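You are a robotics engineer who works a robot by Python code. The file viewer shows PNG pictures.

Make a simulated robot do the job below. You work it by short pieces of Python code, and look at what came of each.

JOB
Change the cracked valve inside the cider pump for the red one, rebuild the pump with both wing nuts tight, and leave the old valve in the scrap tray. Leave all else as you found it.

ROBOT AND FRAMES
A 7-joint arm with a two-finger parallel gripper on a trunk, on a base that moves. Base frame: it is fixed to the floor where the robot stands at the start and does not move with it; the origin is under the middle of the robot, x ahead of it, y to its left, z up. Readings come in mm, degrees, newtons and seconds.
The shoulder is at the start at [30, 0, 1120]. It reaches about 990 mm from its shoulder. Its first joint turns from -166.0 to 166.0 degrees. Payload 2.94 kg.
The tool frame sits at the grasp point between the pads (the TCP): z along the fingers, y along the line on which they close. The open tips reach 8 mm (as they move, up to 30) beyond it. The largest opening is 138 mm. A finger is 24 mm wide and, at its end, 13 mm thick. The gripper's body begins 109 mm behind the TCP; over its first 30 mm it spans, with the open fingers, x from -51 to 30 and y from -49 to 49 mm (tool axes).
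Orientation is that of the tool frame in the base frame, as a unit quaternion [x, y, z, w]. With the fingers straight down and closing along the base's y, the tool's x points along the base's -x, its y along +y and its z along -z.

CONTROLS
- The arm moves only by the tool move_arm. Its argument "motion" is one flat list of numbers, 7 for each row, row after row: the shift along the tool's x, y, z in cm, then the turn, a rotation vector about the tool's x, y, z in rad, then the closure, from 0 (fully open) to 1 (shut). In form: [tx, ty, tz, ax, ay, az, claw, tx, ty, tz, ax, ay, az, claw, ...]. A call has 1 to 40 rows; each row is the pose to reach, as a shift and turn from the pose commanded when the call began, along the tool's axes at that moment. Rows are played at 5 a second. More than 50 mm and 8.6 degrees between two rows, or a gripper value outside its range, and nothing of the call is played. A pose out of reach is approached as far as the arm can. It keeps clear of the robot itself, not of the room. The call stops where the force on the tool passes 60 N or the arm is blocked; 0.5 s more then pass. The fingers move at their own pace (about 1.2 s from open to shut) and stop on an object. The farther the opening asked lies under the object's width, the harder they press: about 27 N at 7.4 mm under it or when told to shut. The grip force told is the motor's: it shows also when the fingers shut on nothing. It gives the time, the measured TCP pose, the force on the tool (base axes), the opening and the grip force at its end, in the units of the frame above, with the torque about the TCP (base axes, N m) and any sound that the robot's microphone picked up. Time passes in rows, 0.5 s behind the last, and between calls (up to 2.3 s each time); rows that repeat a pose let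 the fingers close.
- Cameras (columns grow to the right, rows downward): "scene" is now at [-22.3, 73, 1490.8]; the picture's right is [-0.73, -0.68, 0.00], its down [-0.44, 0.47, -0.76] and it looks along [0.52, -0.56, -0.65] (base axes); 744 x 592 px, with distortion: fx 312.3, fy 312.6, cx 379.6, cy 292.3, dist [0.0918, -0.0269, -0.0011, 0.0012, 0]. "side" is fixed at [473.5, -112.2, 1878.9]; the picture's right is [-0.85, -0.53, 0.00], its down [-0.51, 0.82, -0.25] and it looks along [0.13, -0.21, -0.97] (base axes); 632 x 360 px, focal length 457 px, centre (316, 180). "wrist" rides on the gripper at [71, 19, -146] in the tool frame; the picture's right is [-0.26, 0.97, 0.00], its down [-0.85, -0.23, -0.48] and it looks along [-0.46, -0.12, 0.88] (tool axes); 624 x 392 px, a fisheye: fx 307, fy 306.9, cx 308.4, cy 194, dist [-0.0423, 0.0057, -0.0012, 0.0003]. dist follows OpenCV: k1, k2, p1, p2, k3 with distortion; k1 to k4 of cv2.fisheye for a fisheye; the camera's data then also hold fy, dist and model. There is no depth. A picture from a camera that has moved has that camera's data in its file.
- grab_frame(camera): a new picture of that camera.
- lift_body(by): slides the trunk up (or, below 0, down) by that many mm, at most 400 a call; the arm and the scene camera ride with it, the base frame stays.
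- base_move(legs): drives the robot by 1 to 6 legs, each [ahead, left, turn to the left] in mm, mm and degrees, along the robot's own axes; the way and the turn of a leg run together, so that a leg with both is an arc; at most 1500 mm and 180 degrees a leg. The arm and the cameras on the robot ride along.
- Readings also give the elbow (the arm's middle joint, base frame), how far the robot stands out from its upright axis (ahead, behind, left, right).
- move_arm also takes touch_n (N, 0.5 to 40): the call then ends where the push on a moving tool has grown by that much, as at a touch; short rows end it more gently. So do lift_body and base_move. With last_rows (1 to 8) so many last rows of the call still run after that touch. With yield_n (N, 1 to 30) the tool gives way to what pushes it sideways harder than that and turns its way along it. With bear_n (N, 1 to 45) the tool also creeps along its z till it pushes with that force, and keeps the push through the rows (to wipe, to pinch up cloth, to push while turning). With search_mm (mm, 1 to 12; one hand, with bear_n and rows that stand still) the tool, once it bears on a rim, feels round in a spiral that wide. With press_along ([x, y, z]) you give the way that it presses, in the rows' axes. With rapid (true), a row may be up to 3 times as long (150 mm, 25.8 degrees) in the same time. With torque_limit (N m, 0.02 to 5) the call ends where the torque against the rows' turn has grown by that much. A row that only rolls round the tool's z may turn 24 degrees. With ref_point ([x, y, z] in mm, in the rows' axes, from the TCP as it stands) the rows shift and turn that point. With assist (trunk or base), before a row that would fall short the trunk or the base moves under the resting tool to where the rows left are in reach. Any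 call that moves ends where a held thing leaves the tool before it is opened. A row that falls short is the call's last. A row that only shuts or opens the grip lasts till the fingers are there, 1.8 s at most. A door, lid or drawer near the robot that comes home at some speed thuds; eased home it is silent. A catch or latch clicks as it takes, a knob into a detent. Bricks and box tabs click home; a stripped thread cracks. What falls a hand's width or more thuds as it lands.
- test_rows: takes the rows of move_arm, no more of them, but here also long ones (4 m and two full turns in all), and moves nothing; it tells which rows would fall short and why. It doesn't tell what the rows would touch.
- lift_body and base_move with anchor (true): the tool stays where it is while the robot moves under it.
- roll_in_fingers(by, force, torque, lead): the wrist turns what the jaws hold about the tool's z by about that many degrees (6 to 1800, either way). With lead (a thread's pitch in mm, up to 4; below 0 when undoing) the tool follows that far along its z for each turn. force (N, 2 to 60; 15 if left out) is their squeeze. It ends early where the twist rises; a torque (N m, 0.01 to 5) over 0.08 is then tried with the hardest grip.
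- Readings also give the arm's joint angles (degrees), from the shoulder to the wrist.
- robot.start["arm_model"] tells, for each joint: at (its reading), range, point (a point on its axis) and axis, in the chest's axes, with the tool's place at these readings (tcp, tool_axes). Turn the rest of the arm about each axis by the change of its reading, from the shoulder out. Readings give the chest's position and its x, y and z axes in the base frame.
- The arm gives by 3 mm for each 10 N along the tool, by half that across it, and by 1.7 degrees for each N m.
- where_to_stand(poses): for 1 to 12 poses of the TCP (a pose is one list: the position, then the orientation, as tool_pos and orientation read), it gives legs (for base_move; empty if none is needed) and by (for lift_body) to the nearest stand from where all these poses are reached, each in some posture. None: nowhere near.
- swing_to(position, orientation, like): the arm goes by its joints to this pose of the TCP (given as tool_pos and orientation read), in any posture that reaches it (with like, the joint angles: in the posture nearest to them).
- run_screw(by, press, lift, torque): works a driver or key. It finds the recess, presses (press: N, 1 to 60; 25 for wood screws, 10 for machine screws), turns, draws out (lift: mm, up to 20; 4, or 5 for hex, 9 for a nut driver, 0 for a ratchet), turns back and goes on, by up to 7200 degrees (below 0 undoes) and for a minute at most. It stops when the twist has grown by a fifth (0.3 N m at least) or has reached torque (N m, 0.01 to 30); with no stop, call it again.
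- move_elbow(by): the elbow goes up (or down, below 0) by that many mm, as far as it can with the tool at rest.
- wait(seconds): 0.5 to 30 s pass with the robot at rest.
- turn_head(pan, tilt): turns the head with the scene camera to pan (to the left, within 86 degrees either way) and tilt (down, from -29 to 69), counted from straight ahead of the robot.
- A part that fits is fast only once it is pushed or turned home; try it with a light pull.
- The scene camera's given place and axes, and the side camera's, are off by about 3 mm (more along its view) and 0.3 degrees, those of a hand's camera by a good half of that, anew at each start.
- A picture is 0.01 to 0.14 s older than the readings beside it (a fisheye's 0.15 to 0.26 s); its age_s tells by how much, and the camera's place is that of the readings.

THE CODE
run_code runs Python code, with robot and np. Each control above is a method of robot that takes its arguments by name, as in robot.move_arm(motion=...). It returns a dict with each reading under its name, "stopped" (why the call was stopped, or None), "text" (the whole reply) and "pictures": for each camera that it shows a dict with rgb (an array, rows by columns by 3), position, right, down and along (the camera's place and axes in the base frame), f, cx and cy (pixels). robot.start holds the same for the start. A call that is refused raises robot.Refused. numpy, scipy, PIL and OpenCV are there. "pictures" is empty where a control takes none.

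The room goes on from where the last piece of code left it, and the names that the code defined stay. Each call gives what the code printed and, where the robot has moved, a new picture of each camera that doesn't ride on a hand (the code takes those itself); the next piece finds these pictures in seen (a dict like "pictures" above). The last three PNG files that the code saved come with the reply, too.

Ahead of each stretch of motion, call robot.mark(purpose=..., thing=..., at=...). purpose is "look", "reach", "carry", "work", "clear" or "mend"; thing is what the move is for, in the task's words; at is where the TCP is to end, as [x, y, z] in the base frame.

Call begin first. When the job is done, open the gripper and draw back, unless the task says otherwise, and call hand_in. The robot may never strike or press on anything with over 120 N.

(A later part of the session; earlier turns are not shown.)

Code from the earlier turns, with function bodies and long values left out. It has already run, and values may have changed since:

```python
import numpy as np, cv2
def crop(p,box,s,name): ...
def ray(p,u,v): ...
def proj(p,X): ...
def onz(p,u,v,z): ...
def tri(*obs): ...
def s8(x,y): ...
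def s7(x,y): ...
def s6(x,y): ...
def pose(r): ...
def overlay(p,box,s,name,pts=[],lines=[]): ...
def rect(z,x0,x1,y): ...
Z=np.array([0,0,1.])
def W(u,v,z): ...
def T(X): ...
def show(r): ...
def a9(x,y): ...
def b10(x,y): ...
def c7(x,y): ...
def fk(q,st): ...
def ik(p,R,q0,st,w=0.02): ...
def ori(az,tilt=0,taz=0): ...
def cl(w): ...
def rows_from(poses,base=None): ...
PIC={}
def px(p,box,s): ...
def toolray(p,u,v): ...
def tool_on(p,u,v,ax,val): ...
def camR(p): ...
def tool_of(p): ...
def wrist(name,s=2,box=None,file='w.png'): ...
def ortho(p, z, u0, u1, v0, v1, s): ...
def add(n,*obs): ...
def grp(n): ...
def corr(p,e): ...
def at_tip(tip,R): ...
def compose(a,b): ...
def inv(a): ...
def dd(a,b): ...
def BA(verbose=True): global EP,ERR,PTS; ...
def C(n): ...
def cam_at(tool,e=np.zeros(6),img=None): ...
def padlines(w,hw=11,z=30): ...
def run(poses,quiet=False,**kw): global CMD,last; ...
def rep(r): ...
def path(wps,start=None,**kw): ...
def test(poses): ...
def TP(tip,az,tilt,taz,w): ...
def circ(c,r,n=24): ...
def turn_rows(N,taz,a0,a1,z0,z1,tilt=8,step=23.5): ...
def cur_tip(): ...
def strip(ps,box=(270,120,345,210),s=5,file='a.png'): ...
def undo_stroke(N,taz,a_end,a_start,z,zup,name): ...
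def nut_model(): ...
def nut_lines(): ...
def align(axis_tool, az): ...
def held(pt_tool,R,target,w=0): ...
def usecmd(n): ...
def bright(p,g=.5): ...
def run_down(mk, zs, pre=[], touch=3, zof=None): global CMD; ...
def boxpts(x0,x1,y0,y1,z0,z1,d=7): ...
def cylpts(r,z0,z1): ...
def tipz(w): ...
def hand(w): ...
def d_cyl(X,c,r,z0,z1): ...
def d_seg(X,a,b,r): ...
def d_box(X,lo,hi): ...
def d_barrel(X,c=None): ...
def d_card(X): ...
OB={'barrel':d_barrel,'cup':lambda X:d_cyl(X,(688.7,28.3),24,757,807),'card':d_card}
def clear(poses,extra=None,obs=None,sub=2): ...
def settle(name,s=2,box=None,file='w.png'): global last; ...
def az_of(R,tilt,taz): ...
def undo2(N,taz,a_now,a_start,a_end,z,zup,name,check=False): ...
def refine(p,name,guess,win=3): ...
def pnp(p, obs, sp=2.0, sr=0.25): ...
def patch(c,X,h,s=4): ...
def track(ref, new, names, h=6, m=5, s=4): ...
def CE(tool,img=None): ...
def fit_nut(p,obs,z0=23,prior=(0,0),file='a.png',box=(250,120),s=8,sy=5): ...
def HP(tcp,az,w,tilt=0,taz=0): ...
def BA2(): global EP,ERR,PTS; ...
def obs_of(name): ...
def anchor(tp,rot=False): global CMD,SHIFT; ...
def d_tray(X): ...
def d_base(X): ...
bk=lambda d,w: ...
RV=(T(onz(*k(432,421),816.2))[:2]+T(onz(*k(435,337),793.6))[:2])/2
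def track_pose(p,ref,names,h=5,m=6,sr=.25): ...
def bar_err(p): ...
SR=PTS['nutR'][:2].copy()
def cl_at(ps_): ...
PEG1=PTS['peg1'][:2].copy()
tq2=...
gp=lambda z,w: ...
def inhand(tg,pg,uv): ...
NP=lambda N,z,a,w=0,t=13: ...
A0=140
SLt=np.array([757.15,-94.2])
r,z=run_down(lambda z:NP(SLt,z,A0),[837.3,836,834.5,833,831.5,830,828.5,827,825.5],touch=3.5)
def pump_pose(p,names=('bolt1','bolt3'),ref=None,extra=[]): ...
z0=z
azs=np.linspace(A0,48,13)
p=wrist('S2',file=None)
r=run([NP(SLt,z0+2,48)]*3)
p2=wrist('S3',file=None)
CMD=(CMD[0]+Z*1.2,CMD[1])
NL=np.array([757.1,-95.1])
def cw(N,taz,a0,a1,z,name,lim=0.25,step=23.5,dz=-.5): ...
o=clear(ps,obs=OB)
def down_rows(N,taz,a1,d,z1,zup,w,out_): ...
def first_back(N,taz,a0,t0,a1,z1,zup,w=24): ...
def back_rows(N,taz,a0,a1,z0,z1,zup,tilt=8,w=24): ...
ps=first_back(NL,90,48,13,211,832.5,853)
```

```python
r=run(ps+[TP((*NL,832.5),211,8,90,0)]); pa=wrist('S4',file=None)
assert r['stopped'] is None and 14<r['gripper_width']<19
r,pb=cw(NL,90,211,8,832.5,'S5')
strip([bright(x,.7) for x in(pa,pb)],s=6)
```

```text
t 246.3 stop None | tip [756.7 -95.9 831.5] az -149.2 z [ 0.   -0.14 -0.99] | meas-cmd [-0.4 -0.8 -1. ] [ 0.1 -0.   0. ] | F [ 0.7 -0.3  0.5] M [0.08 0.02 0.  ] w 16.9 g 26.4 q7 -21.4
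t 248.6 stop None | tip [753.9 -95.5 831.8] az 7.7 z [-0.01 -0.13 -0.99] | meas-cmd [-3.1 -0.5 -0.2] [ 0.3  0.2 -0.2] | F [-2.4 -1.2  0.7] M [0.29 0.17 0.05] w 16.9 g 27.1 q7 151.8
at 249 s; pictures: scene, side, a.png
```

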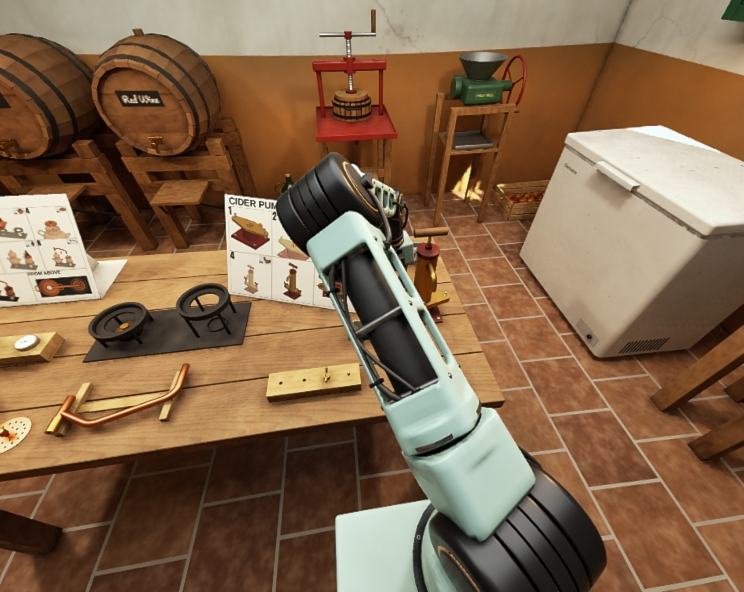

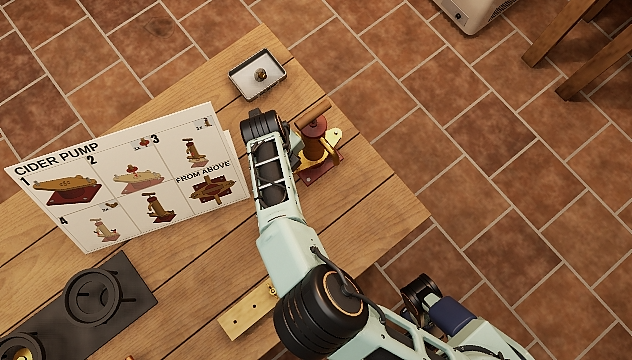

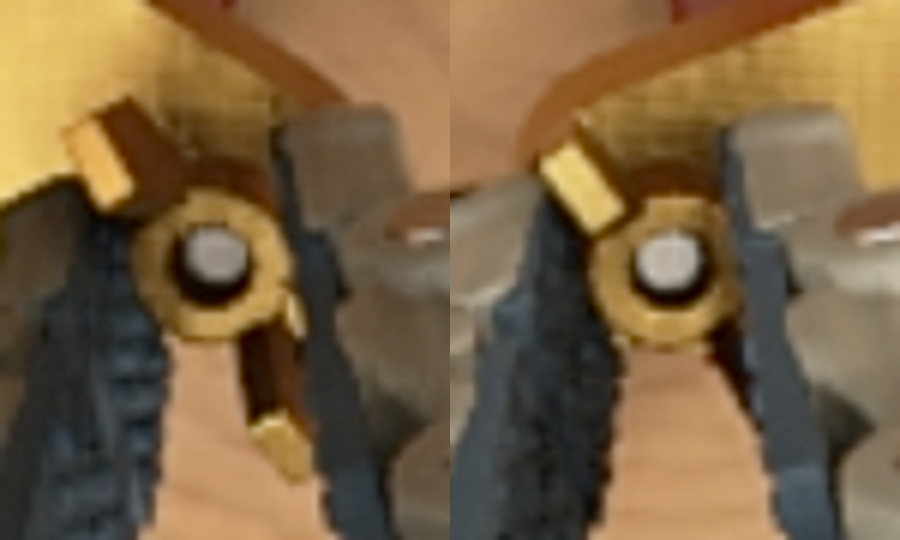

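```python
pics=[]
for i in range(5):
    z=max(830.3,832.0-.45*i)
    r=run(back_rows(NL,90,8,194,cur_tip()[2],z,852.3-.5*i)+[TP((*NL,z),194,8,90,0)],quiet=True)
    if r['stopped'] or not 14<r['gripper_width']<19.5: rep(r); break
    r,p=cw(NL,90,194,8,z,'Lt%d'%i,dz=-.4 if z>830.6 else 0); pics.append(bright(p,.7))
    if r['stopped']: break
strip(pics,s=4)
```

```text
t 254.2 stop None | tip [754.6 -96.2 830.8] az 8.3 z [-0.01 -0.14 -0.99] | meas-cmd [-2.1 -1.2 -0.8] [0.3 0.7 0.3] | F [ 0.5 -3.1 -0.1] M [0.19 0.19 0.05] w 16.5 g 27.3 q7 151.4
t 260.0 stop None | tip [755.6 -96.  830.9] az 7.8 z [-0.   -0.14 -0.99] | meas-cmd [-1.4 -1.  -0.3] [ 0.2  0.2 -0.1] | F [-0.1 -5.3  1. ] M [0.12 0.21 0.04] w 16.5 g 27.0 q7 150.9
t 266.7 stop None | tip [754.9 -95.5 831. ] az 7.8 z [-0.   -0.13 -0.99] | meas-cmd [-2.1 -0.6  0.3] [ 0.3  0.1 -0.1] | F [ 0.7 -3.6  0.9] M [0.25 0.09 0.05] w 16.1 g 26.9 q7 150.9
t 272.6 stop None | tip [753.5 -96.3 828.5] az 8.0 z [-0.01 -0.14 -0.99] | meas-cmd [-3.4 -1.2 -1.8] [0.1 0.5 0.1] | F [-3.3 -6.   0.3] M [0.19 0.19 0.03] w 16.8 g 26.2 q7 150.6
t 279.2 stop None | tip [756.1 -96.5 829.4] az 7.4 z [-0.   -0.14 -0.99] | meas-cmd [-0.9 -1.4 -0.9] [ 0.   0.2 -0.6] | F [-1.2 -5.6 -0.2] M [0.19 0.11 0.01] w 16.4 g 26.6 q7 151.2
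at 279 s; pictures: scene, side, a.png
```

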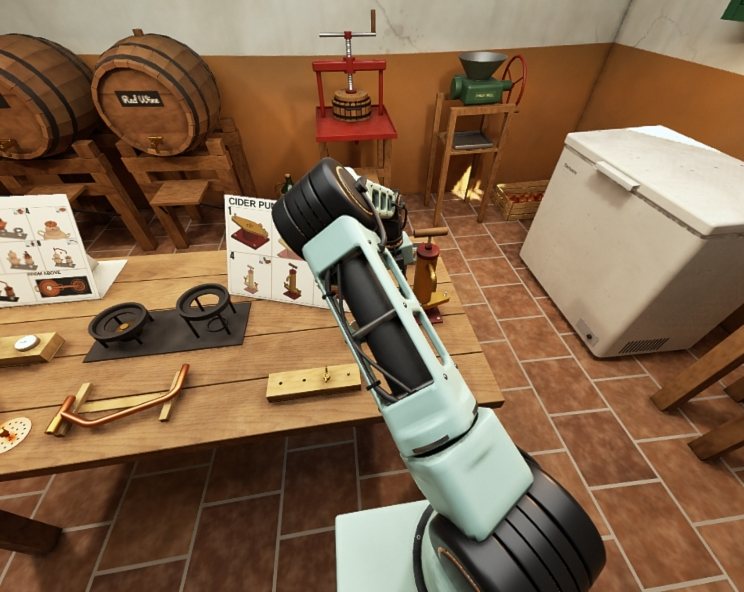

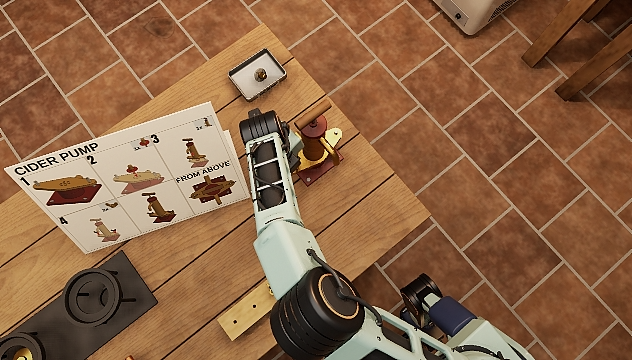

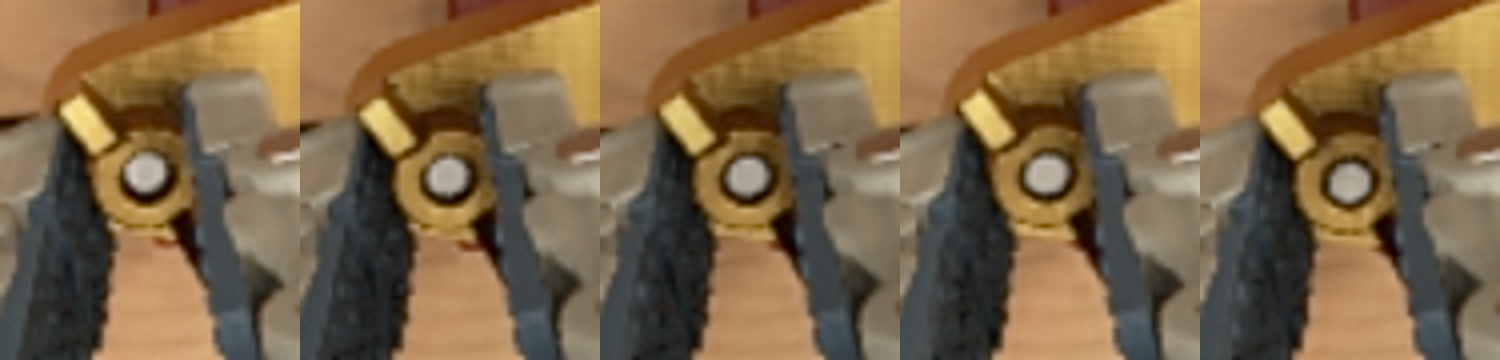

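```python
NL=np.array([757.0,-95.7]); z=830.2
for i in range(5,7):
    r=run(back_rows(NL,90,8,194,cur_tip()[2],z,849.5)+[TP((*NL,z),194,8,90,0)],quiet=True)
    if r['stopped'] or not 14<r['gripper_width']<19.5: rep(r); break
    r,p=cw(NL,90,194,8,z,'Lt%d'%i,step=13 if i==5 else 9,dz=0); pics.append(bright(p,.7))
    if r['stopped']: break
print(r['text'])
strip(pics[-3:],s=6)
```

```text
t 287.2 stop None | tip [754.3 -95.9 830. ] az 7.7 z [-0.01 -0.13 -0.99] | meas-cmd [-2.5 -0.4 -0.2] [ 0.3  0.2 -0.2] | F [-0.9 -3.1  1.1] M [0.26 0.09 0.04] w 16.5 g 27.0 q7 151.2
t 293.8 stop stopped in row 12: the torque grew by the amount asked; the commanded pose is now the measured one | tip [755.8 -95.3 830.3] az 100.5 z [-0.   -0.14 -0.99] | meas-cmd [0. 0. 0.] [0. 0. 0.] | F [-0.9 -0.2  0.6] M [-0.02 -0.03 -0.21] w 16.1 g 26.6 q7 71.4
    stopped in row 12 the torque grew by the amount asked; the commanded pose is now the measured one
time_s: 293.8
tool_pos: [683.3, -335.8, 860.0]
orientation: [0.758, 0.648, -0.062, 0.034]
contact_force: [-0.9, 0.1, 0.6]
torque: [-0.03, -0.02, -0.21]
gripper_width: 16.1
grasp_force: 26.6
joint angles: [-18.5, 51.7, -25.9, 82.0, 15.5, 50.7, 71.4]
elbow: [440.1, -146.4, 1319.1]
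joints allow a turn about the tool's z of: [120.0, -290.0]
trunk travel left (down, up): [-341.0, 112.0]
robot x, y, heading: [111.8, -116.3, -19.2]
stands out: [662.0, 283.0, 283.0, 283.0]
chest position: [112.6, -118.6, 1121.4]
chest axes: [[0.9443, -0.3291, 0.0], [0.3291, 0.9443, 0.0], [0.0, 0.0, 1.0]]
head pan, tilt: [-8.0, 44.9]
stopped in row 12: the torque grew by the amount asked; the commanded pose is now the measured one
at 294 s; pictures: scene, side, a.png
```

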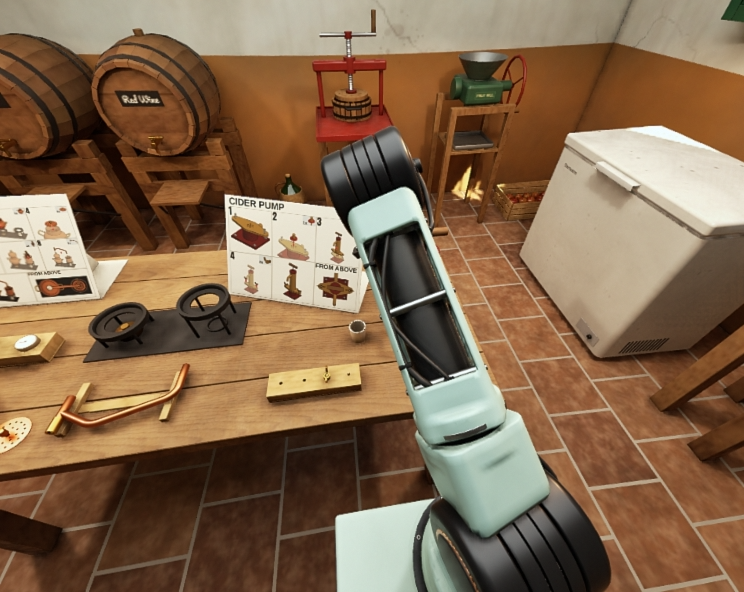

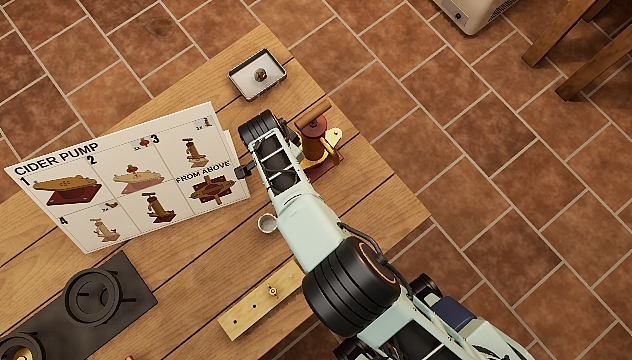

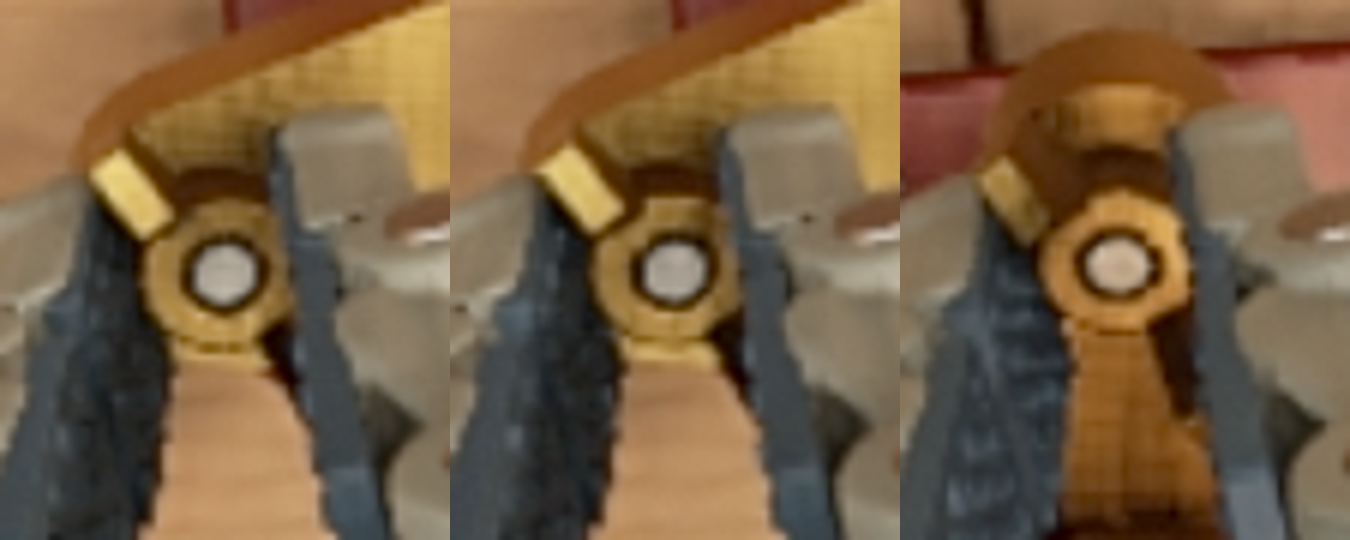

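```python
a=100.5; CMD=TP((*NL,830.2),a,8,90,0)[:2]
def tighten(N,taz,a,z,goal=0.5,step=3,nmax=12):
    for i in range(nmax):
        a-=step
        r=run([TP((*N,z),a,8,taz,0)]*2,quiet=True)
        R_=pose(r)[1]; Mz=-np.array(r['torque'])@R_.apply([0,0,1])
        print('cmd %.1f meas %.1f torque %.2f'%(a,az_of(R_,8,taz),Mz),'w',r['gripper_width'],'F',T(r['contact_force']).round(1),r['stopped'],[k for k in r if 'sound' in k or 'heard' in k])
        if Mz>goal or r['stopped'] or r['gripper_width']>19.5: break
    return a,r
a,r=tighten(NL,90,a,830.2,goal=.42,step=4,nmax=6)
p=wrist('Lt8',file=None); strip([pics[-1],bright(p,.7)],s=6)
```

```text
cmd 96.5 meas 97.2 torque 0.16 w 16.1 F [-0.6  1.1 -0.4] None []
cmd 92.5 meas 93.4 torque 0.40 w 16.1 F [-0.7 -0.5  0.1] None []
cmd 88.5 meas 89.7 torque 0.51 w 16.1 F [-0.1 -1.  -1.6] None []
at 295 s; pictures: scene, side, a.png
```

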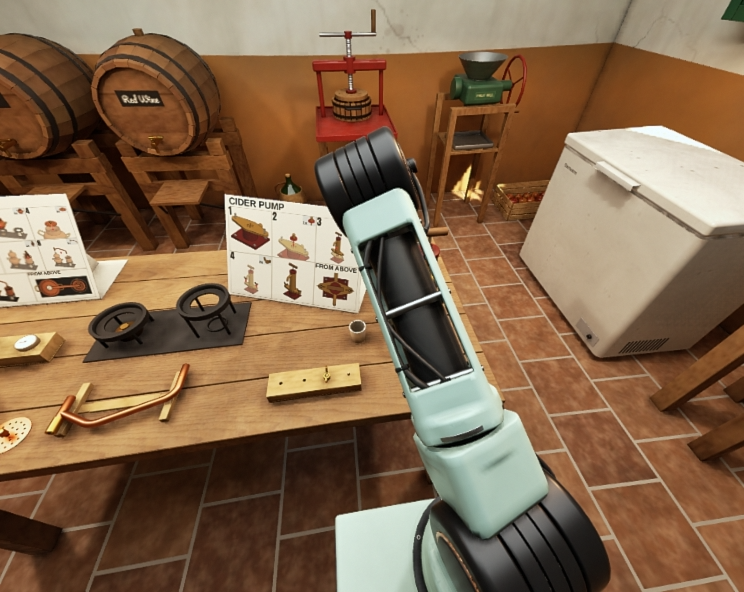

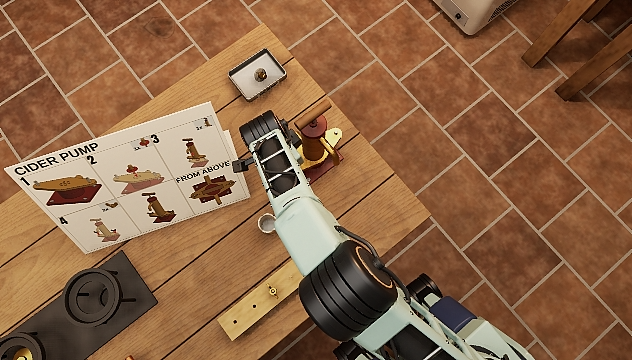

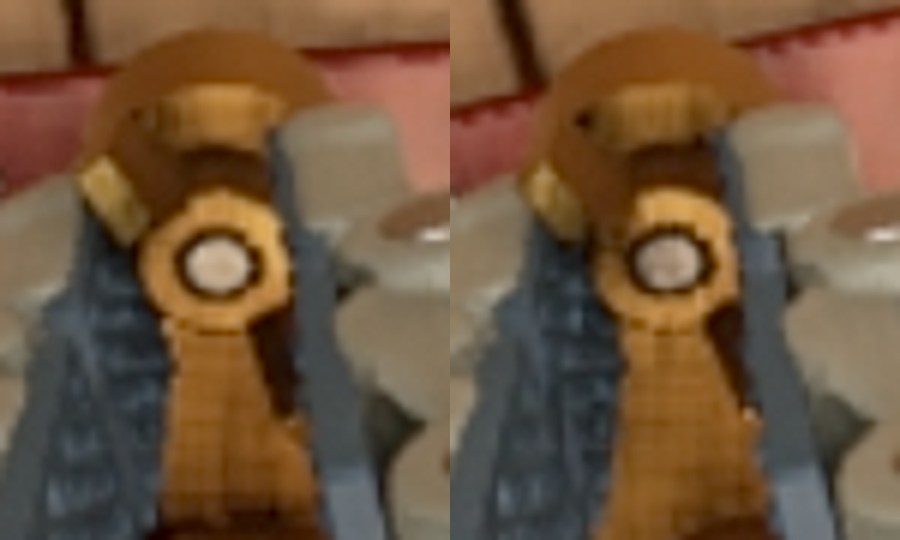

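```python
a,r=tighten(NL,90,a,830.2,goal=.58,step=4,nmax=1)
print(r['text'])
p=wrist('Lt9',file=None); p['cmd']=CMD; strip([bright(PIC['Lt8'],.7),bright(p,.7)],s=6)
```

```text
cmd 84.5 meas 85.6 torque 0.58 w 16.5 F [ 0.8 -2.3  0. ] None []
time_s: 295.9
tool_pos: [682.4, -335.6, 860.6]
orientation: [0.835, 0.546, -0.052, 0.044]
contact_force: [0.0, -2.4, 0.0]
torque: [0.13, 0.01, 0.58]
gripper_width: 16.5
grasp_force: 26.7
joint angles: [-20.4, 52.2, -29.1, 82.6, 19.1, 50.6, 83.7]
elbow: [442.7, -139.2, 1317.7]
joints allow a turn about the tool's z of: [110.0, -300.0]
trunk travel left (down, up): [-341.0, 112.0]
robot x, y, heading: [111.8, -116.4, -19.2]
stands out: [659.0, 283.0, 283.0, 283.0]
chest position: [112.5, -118.9, 1121.5]
chest axes: [[0.9442, -0.3294, 0.0001], [0.3294, 0.9442, 0.0002], [-0.0001, -0.0002, 1.0]]
head pan, tilt: [-8.0, 44.9]
at 296 s; pictures: scene, side, a.png
```

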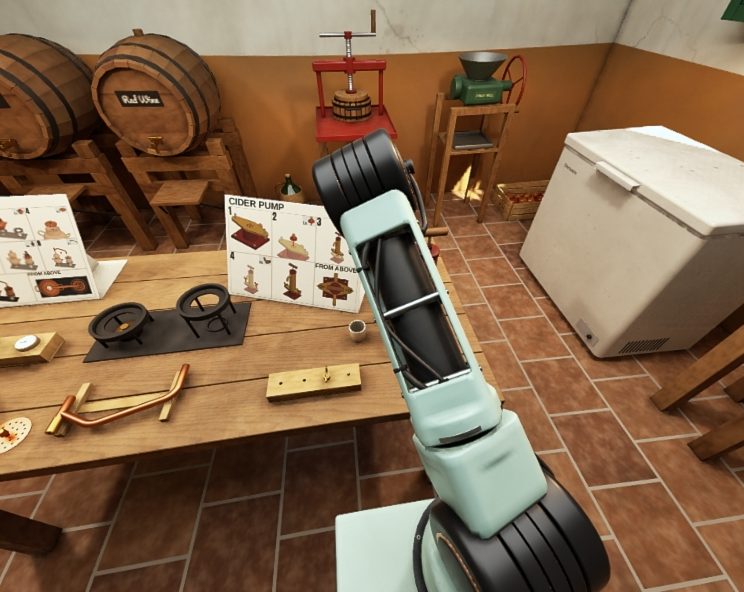

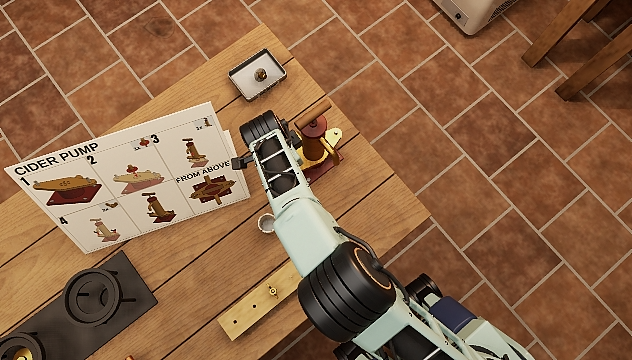

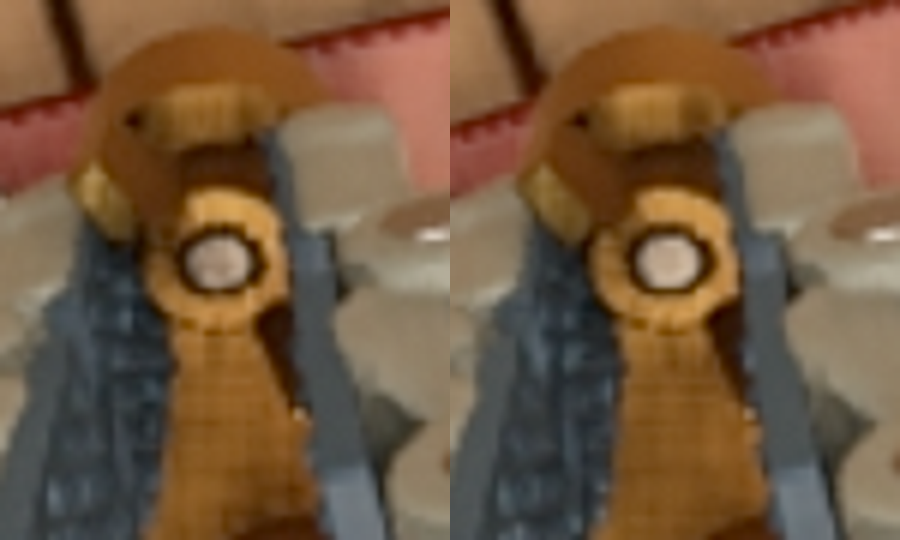

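```python
robot.mark(purpose='clear',thing='left wing nut',at=TP((NL[0],NL[1]+9,852),a,10,90,26)[0].tolist())
r=run([TP((*NL,830.2),a,8,90,26),TP((NL[0],NL[1]+1.5,841),a+3,9,90,26),TP((NL[0]-2,NL[1]+10,853),a+8,10,90,26)])
p=wrist('Lt10',file=None); crop(bright(p,.7),(250,100,370,220),6,'b.png')
ps=path([TP((715,-45,872),112,10,110,26),TP((615,65,858),155,12,160,24),TP((PEG1[0]+.7,PEG1[1],822),178,13,178,24)],vmax=36)
o=clear(ps,obs=OB); assert min(v[0] for v in o.values())>12
robot.mark(purpose='reach',thing='right wing nut',at=at_tip((*PEG1,795),ori(178,13,178)).tolist())
r=run(ps); p=settle('Q4'); overlay(CE(CMD,p),(250,100,370,220),8,'a.png',[W(*PEG1,800.8)],[circ((*PEG1,800.8),8.2)])
RQ=CE(tq2,PIC['Q0'])
tq=track_pose(p,RQ,['c2','c3','c4','hole','peg1','cup'],h=5,m=6)
```

```text
t 297.2 stop None | tip [752.8 -85.4 853.7] az 92.6 z [-0.   -0.18 -0.98] | meas-cmd [-2.2  0.4  0.7] [-0.3  0.   0.1] | F [-0.3  0.9 -0.5] M [0.01 0.   0.05] w 25.2 g 0.1 q7 80.9
clearance {'barrel': (21.5, 1, [-51.0, -4.0, -158.0]), 'cup': (58.2, 7, [12.0, 25.0, 30.0]), 'card': (79.5, 1, [14.0, 36.0, 5.0])}
t 300.1 stop None | tip [556.4 117.5 820.6] az 178.3 z [ 0.23 -0.01 -0.97] | meas-cmd [-0.8  0.7 -1.4] [-0.3 -0.   0.3] | F [-0.6  0.1 -0.7] M [-0.06 -0.11 -0.01] w 24.4 g 0.2 q7 41.6
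lost cup 0.6
pnp shift [0.16 0.34 2.1 ] rot [-0.16 -0.03 -0.04] res px [0.3 0.4 0.2 0.2 0.1]
at 301 s; pictures: scene, side, b.png, w.png, a.png
```

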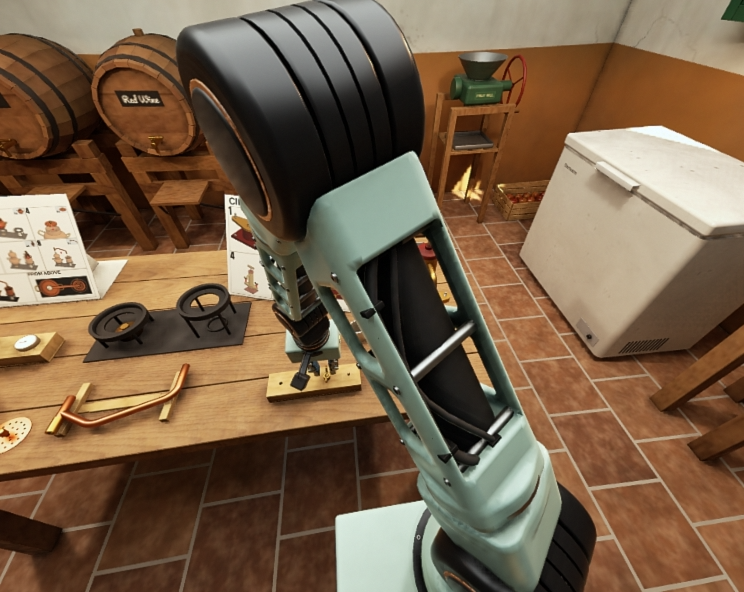

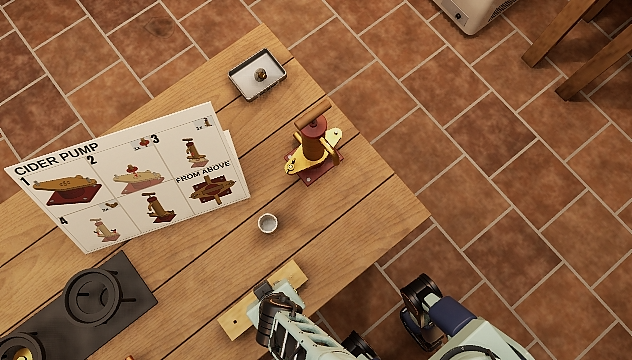

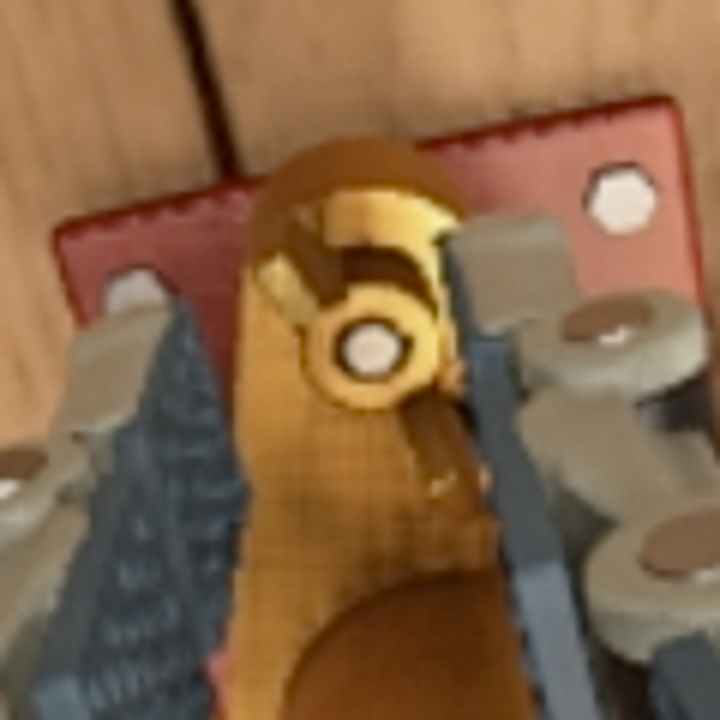

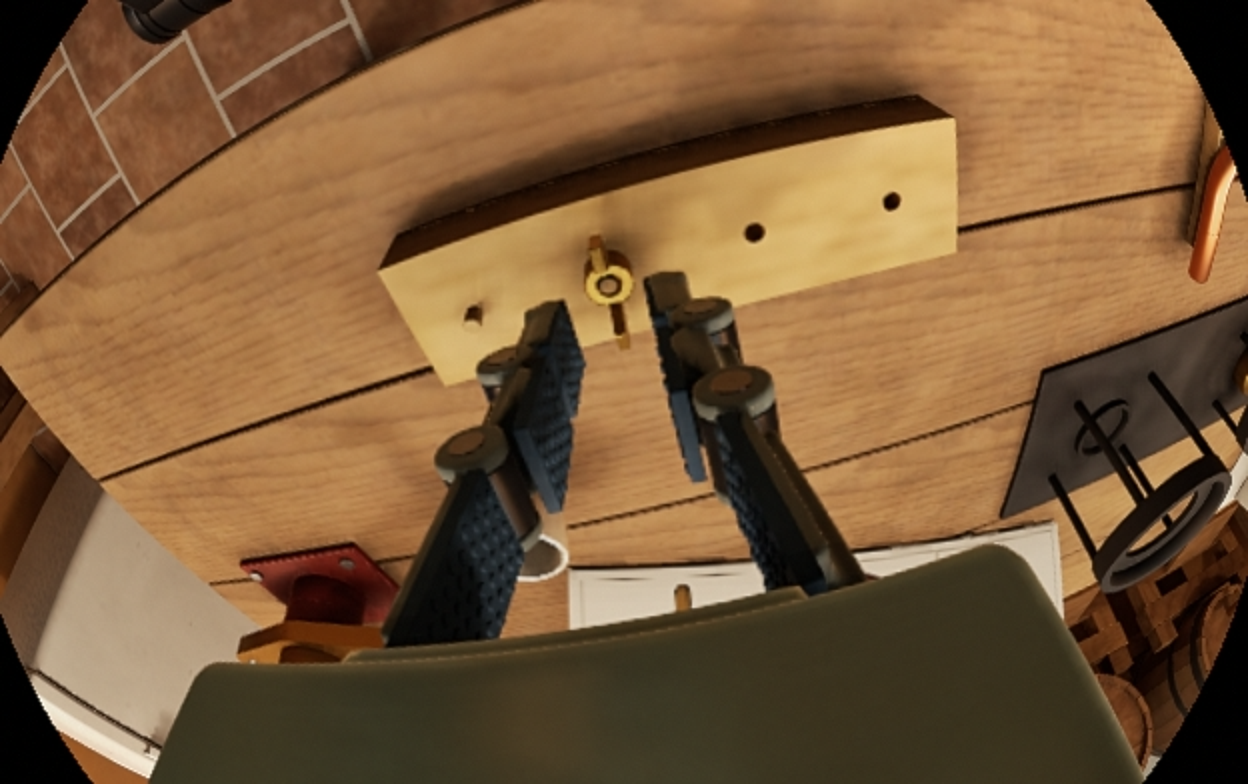

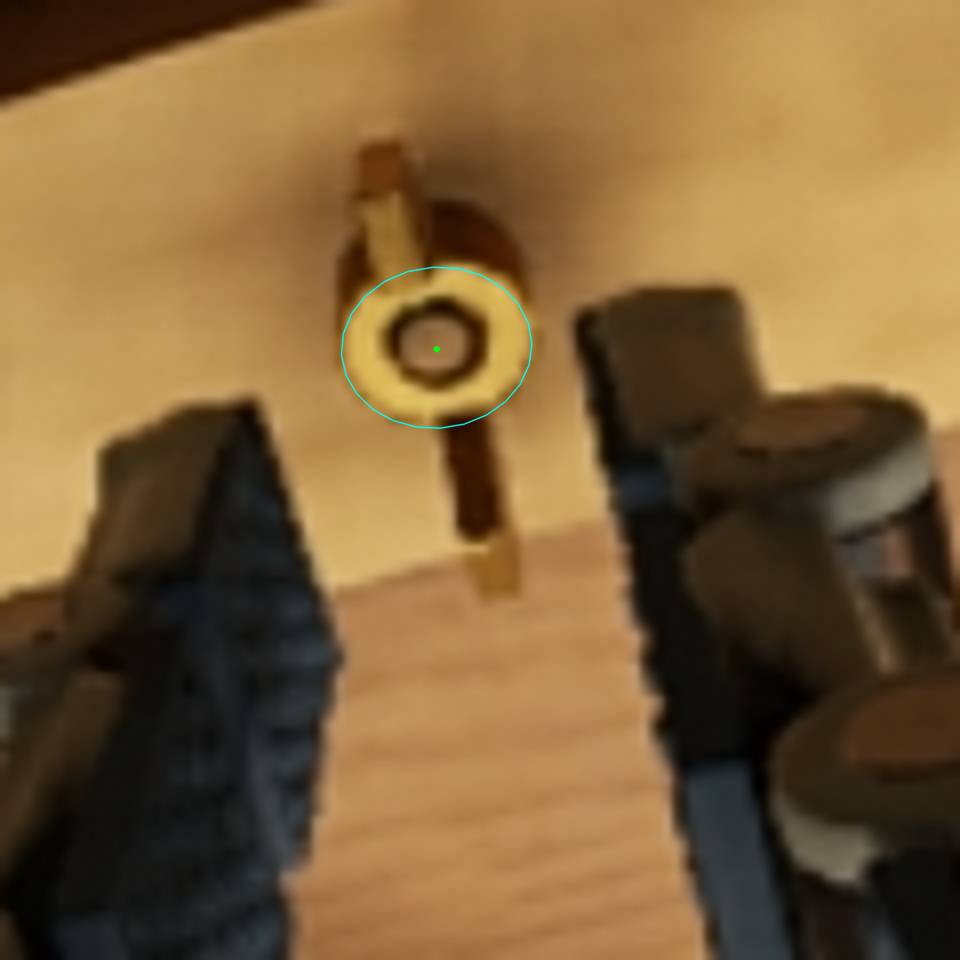

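```python
anchor(tq); RQ2=CE(tq,p)
hub=T(onz(*px(RQ2,(250,100),8)(436,343),800.8))[:2]; print(hub)
r=run([gp(812,23),gp(804,22),gp(799,22),gp(796.5,22),gp(795,22)],touch_n=3)
assert r['stopped'] is None
r=run([gp(795,0),gp(795,0),gp(795,0)])
assert 15<r['gripper_width']<18
pg=wrist('Q5',file=None); pg['cmd']=CMD
tg=track_pose(pg,RQ2,['c2','c3','c4','hole',np.array([*RV,790.8])],h=5,m=5); print('tips',T(tg[0]+tg[1].apply([0,0,30])))
robot.mark(purpose='carry',thing='right wing nut',at=at_tip((*SR,834),ori(318,13,318)).tolist())
r=run([gp(z,0) for z in (797,800.5,804,808,812)],touch_n=10)
assert r['stopped'] is None
pl=wrist('Q6',file=None); strip([pg,pl],(250,120,370,240),7,'a.png')
```

```text
anchored by [0.16 0.34 2.1 ] reading-cmd [-0.8   0.2  -3.43]
[557.37 117.01]
t 302.3 stop None | tip [555.1 116.3 795.1] az 178.2 z [ 0.23 -0.01 -0.97] | meas-cmd [-2.9 -0.6  0.1] [-0.3 -0.   0.2] | F [-0.1 -0.1  0. ] M [-0.    0.01  0.03] w 22.3 g 0.0 q7 41.8
t 303.2 stop None | tip [555.1 116.3 795.1] az 178.2 z [ 0.23 -0.01 -0.97] | meas-cmd [-2.9 -0.6  0.1] [-0.3 -0.   0.2] | F [-0.6  0.1 -0.2] M [-0.03  0.01  0.  ] w 17.2 g 26.8 q7 41.8
    mean force [-0.32, 0.21, 0.18]
pnp shift [-0.85 -1.1   1.59] rot [-0.07  0.05 -0.03] res px [0.1 0.1 0.1 0.1 0.1]
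tips [557.19 115.87 796.58]
t 304.7 stop None | tip [555.4 117.2 808.9] az 178.2 z [ 0.23 -0.01 -0.97] | meas-cmd [-2.6  0.3 -3.1] [-0.3 -0.   0.2] | F [0.3 0.3 0.1] M [-0.02  0.03 -0.02] w 17.2 g 27.2 q7 41.6
at 305 s; pictures: scene, side, a.png
```

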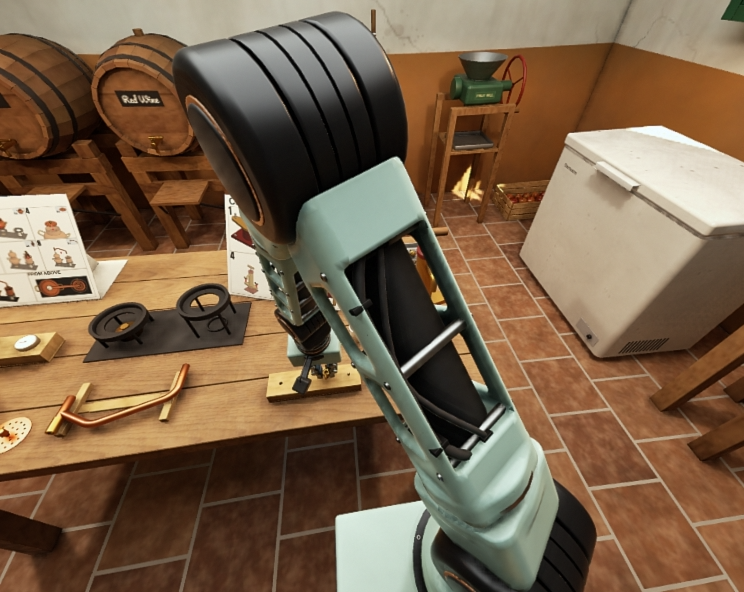

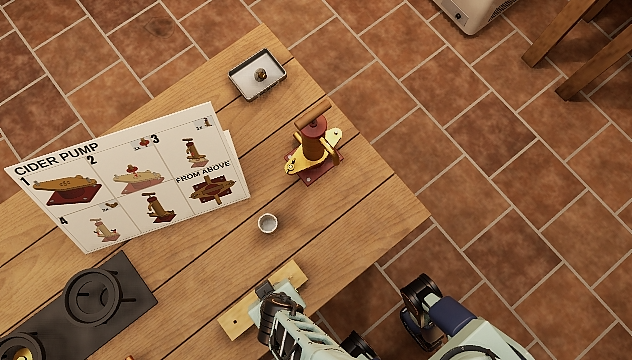

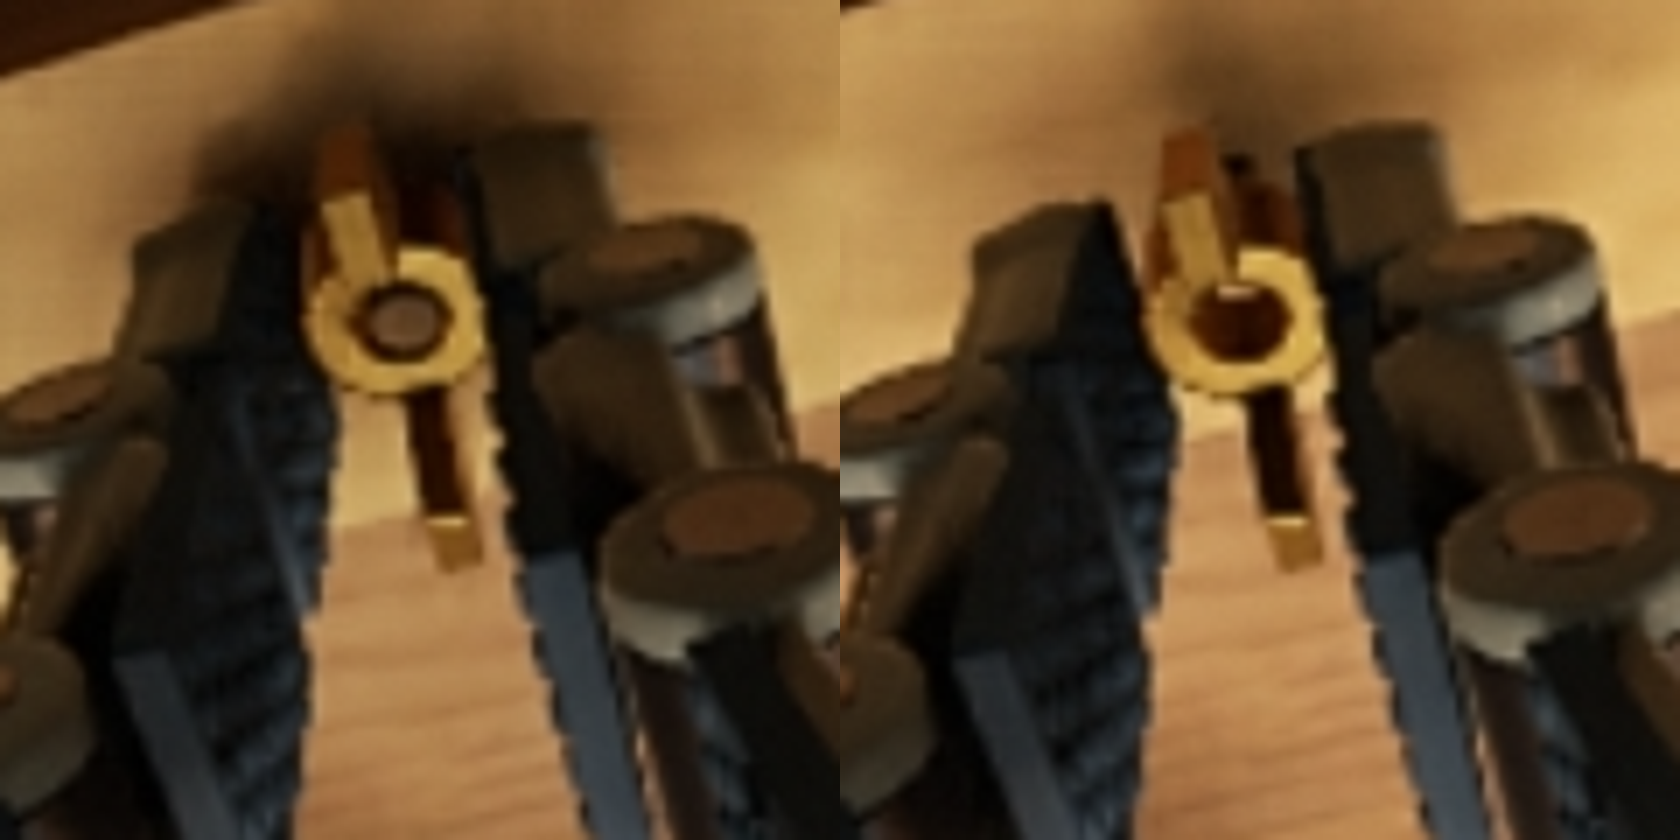

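```python
top,bot=inhand(tg,pg,(250+399/7-.5,120+321/7-.5)); print(top,bot)
A1=315
ps=path([NP((565,70),835,186),NP((590,-90),858,222),NP((630,-235),862,262),NP((705,-272),858,296),NP((748,-252),850,312),NP(SR,841.5,A1)],vmax=36)
print(len(ps)); o=clear(ps,obs=OB); assert min(v[0] for v in o.values())>7.5
r=run(ps); p=settle('S10')
overlay(CE(CMD,p),(180,60,440,260),4,'a.png',[W(*PTS[n]) for n in('bolt4','bolt2','bolt3','nutR')])
```

```text
[-0.95  0.09 25.89] [ 1.29  0.1  35.64]
19
clearance {'barrel': (11.3, 19, [-51.0, -18.0, -166.0]), 'cup': (90.9, 3, [-12.0, -19.0, 30.0]), 'card': (211.0, 4, [-12.0, -19.0, 30.0])}
t 309.0 stop None | tip [ 755.4 -235.8  845. ] az -44.8 z [-0.16  0.16 -0.97] | meas-cmd [-0.7 -1.5 -2.3] [-0.  -0.1  0.2] | F [-0.1 -0.3 -0.3] M [0.01 0.   0.03] w 17.2 g 26.7 q7 -139.3
at 310 s; pictures: scene, side, w.png, a.png
```

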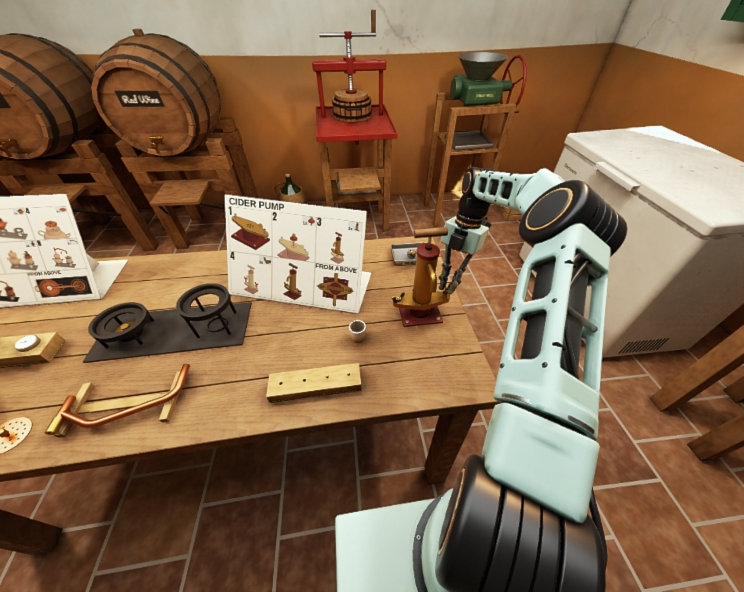

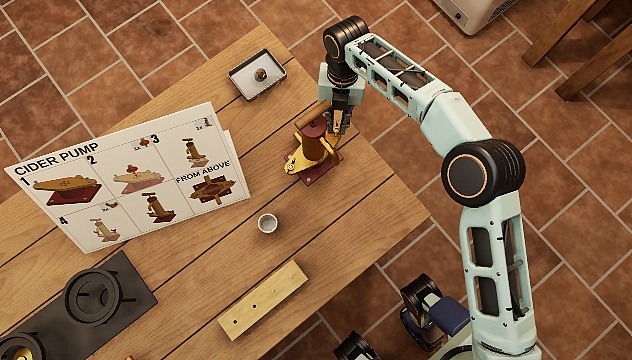

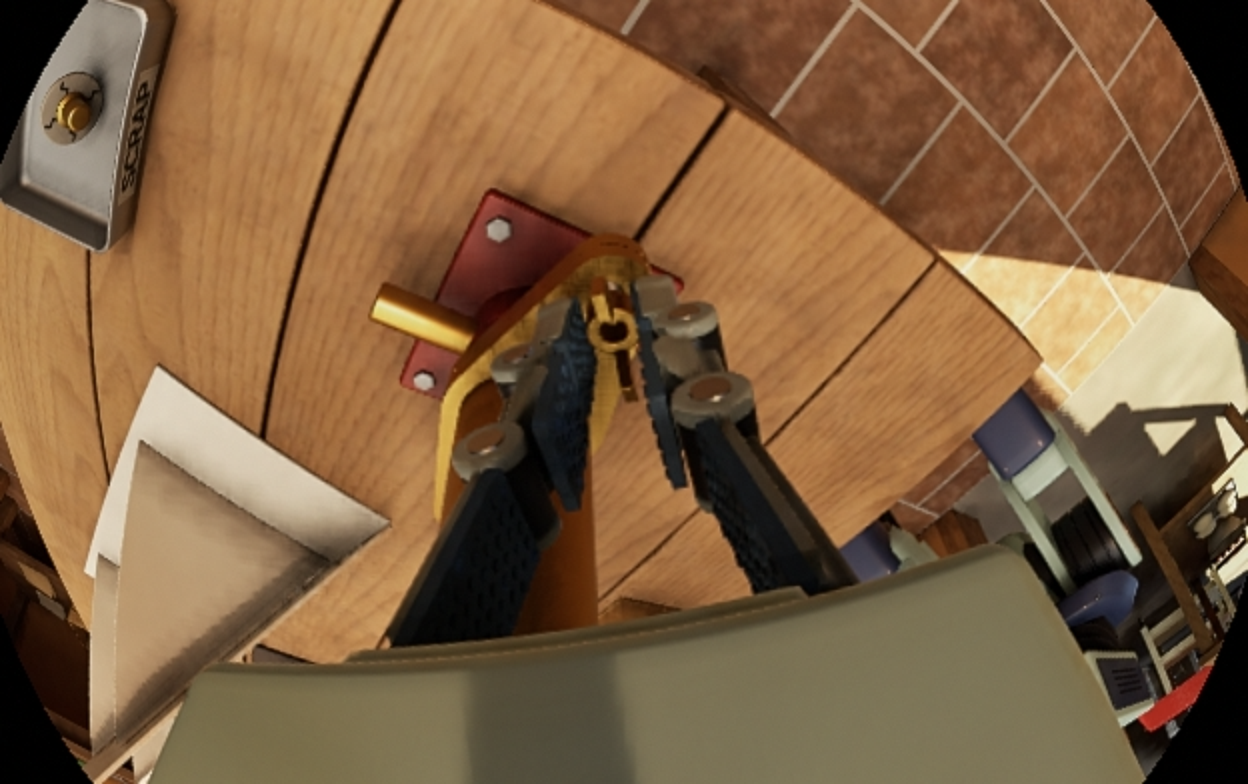

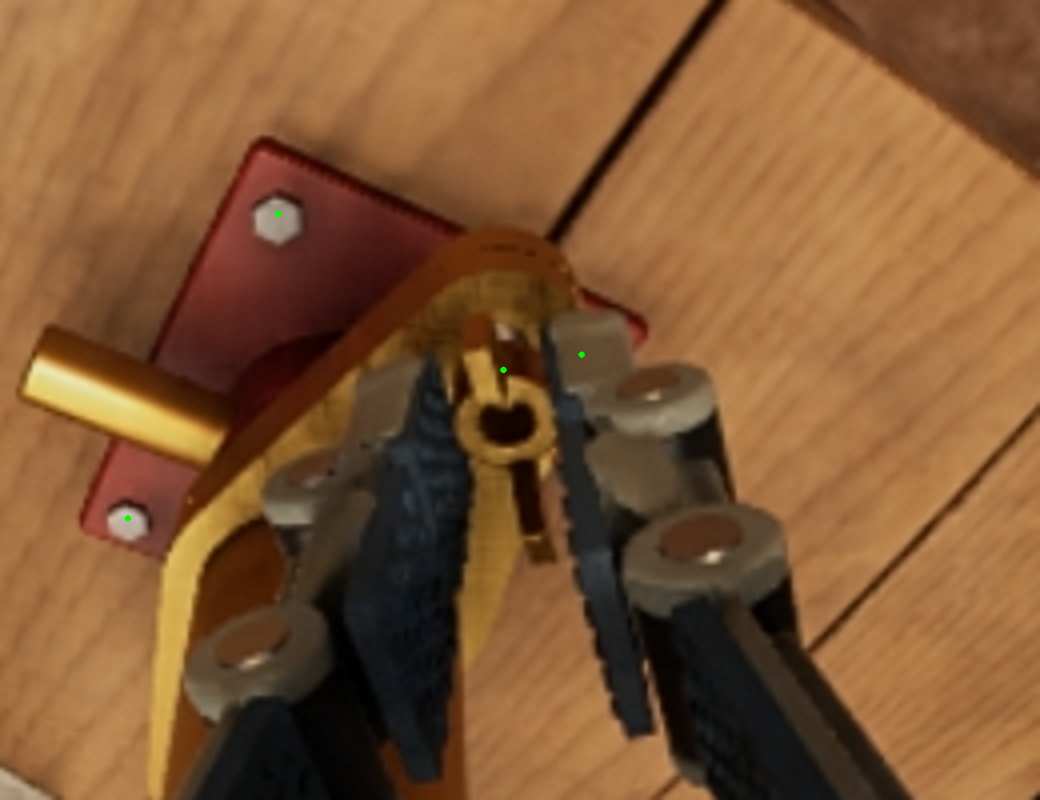

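```python
k=px(p,(180,60),4);k2=px(p,(0,0),2)
ob=track(C('R0'),CE(CMD,p),['bolt4'],h=5.5,m=5)+track(C('L2'),CE(CMD,p),['bolt2'],h=5.5,m=5); print([(n,np.round(q[1:],1)) for n,q in ob],k(278,220)[1:],k(127,523)[1:])
ts=pnp(p,ob+[('cardc',k2(391,523)),('tcorner',k2(1044,360))],sp=3,sr=.2)
print('bore bottom',T(ts[0]+ts[1].apply(bot)),'stud',PTS['nutR'])
c=CE(ts,bright(p,.6))
overlay(c,(280,120,335,190),14,'a.png',[],[circ((*SR,z),3) for z in(825.9,835.9)]+[circ((*SR,825.9),4.75),circ((*SR,825.9),16,48),circ(T(ts[0]+ts[1].apply(bot)),4.3),circ(T(ts[0]+ts[1].apply(top)),4.3)])
```

```text
[('bolt4', array([248.9, 114.6])), ('bolt2', array([211.1, 191.3]))] (249.0, 114.5) (211.25, 190.25)
pnp shift [ 0.79  0.53 -2.97] rot [-0.09  0.51 -0.25] res px [0.3 0.2 0.4 0.6]
bore bottom [ 756.5  -233.77  838.57] stud [ 756.   -234.27  836.15]
at 310 s; pictures: a.png
```

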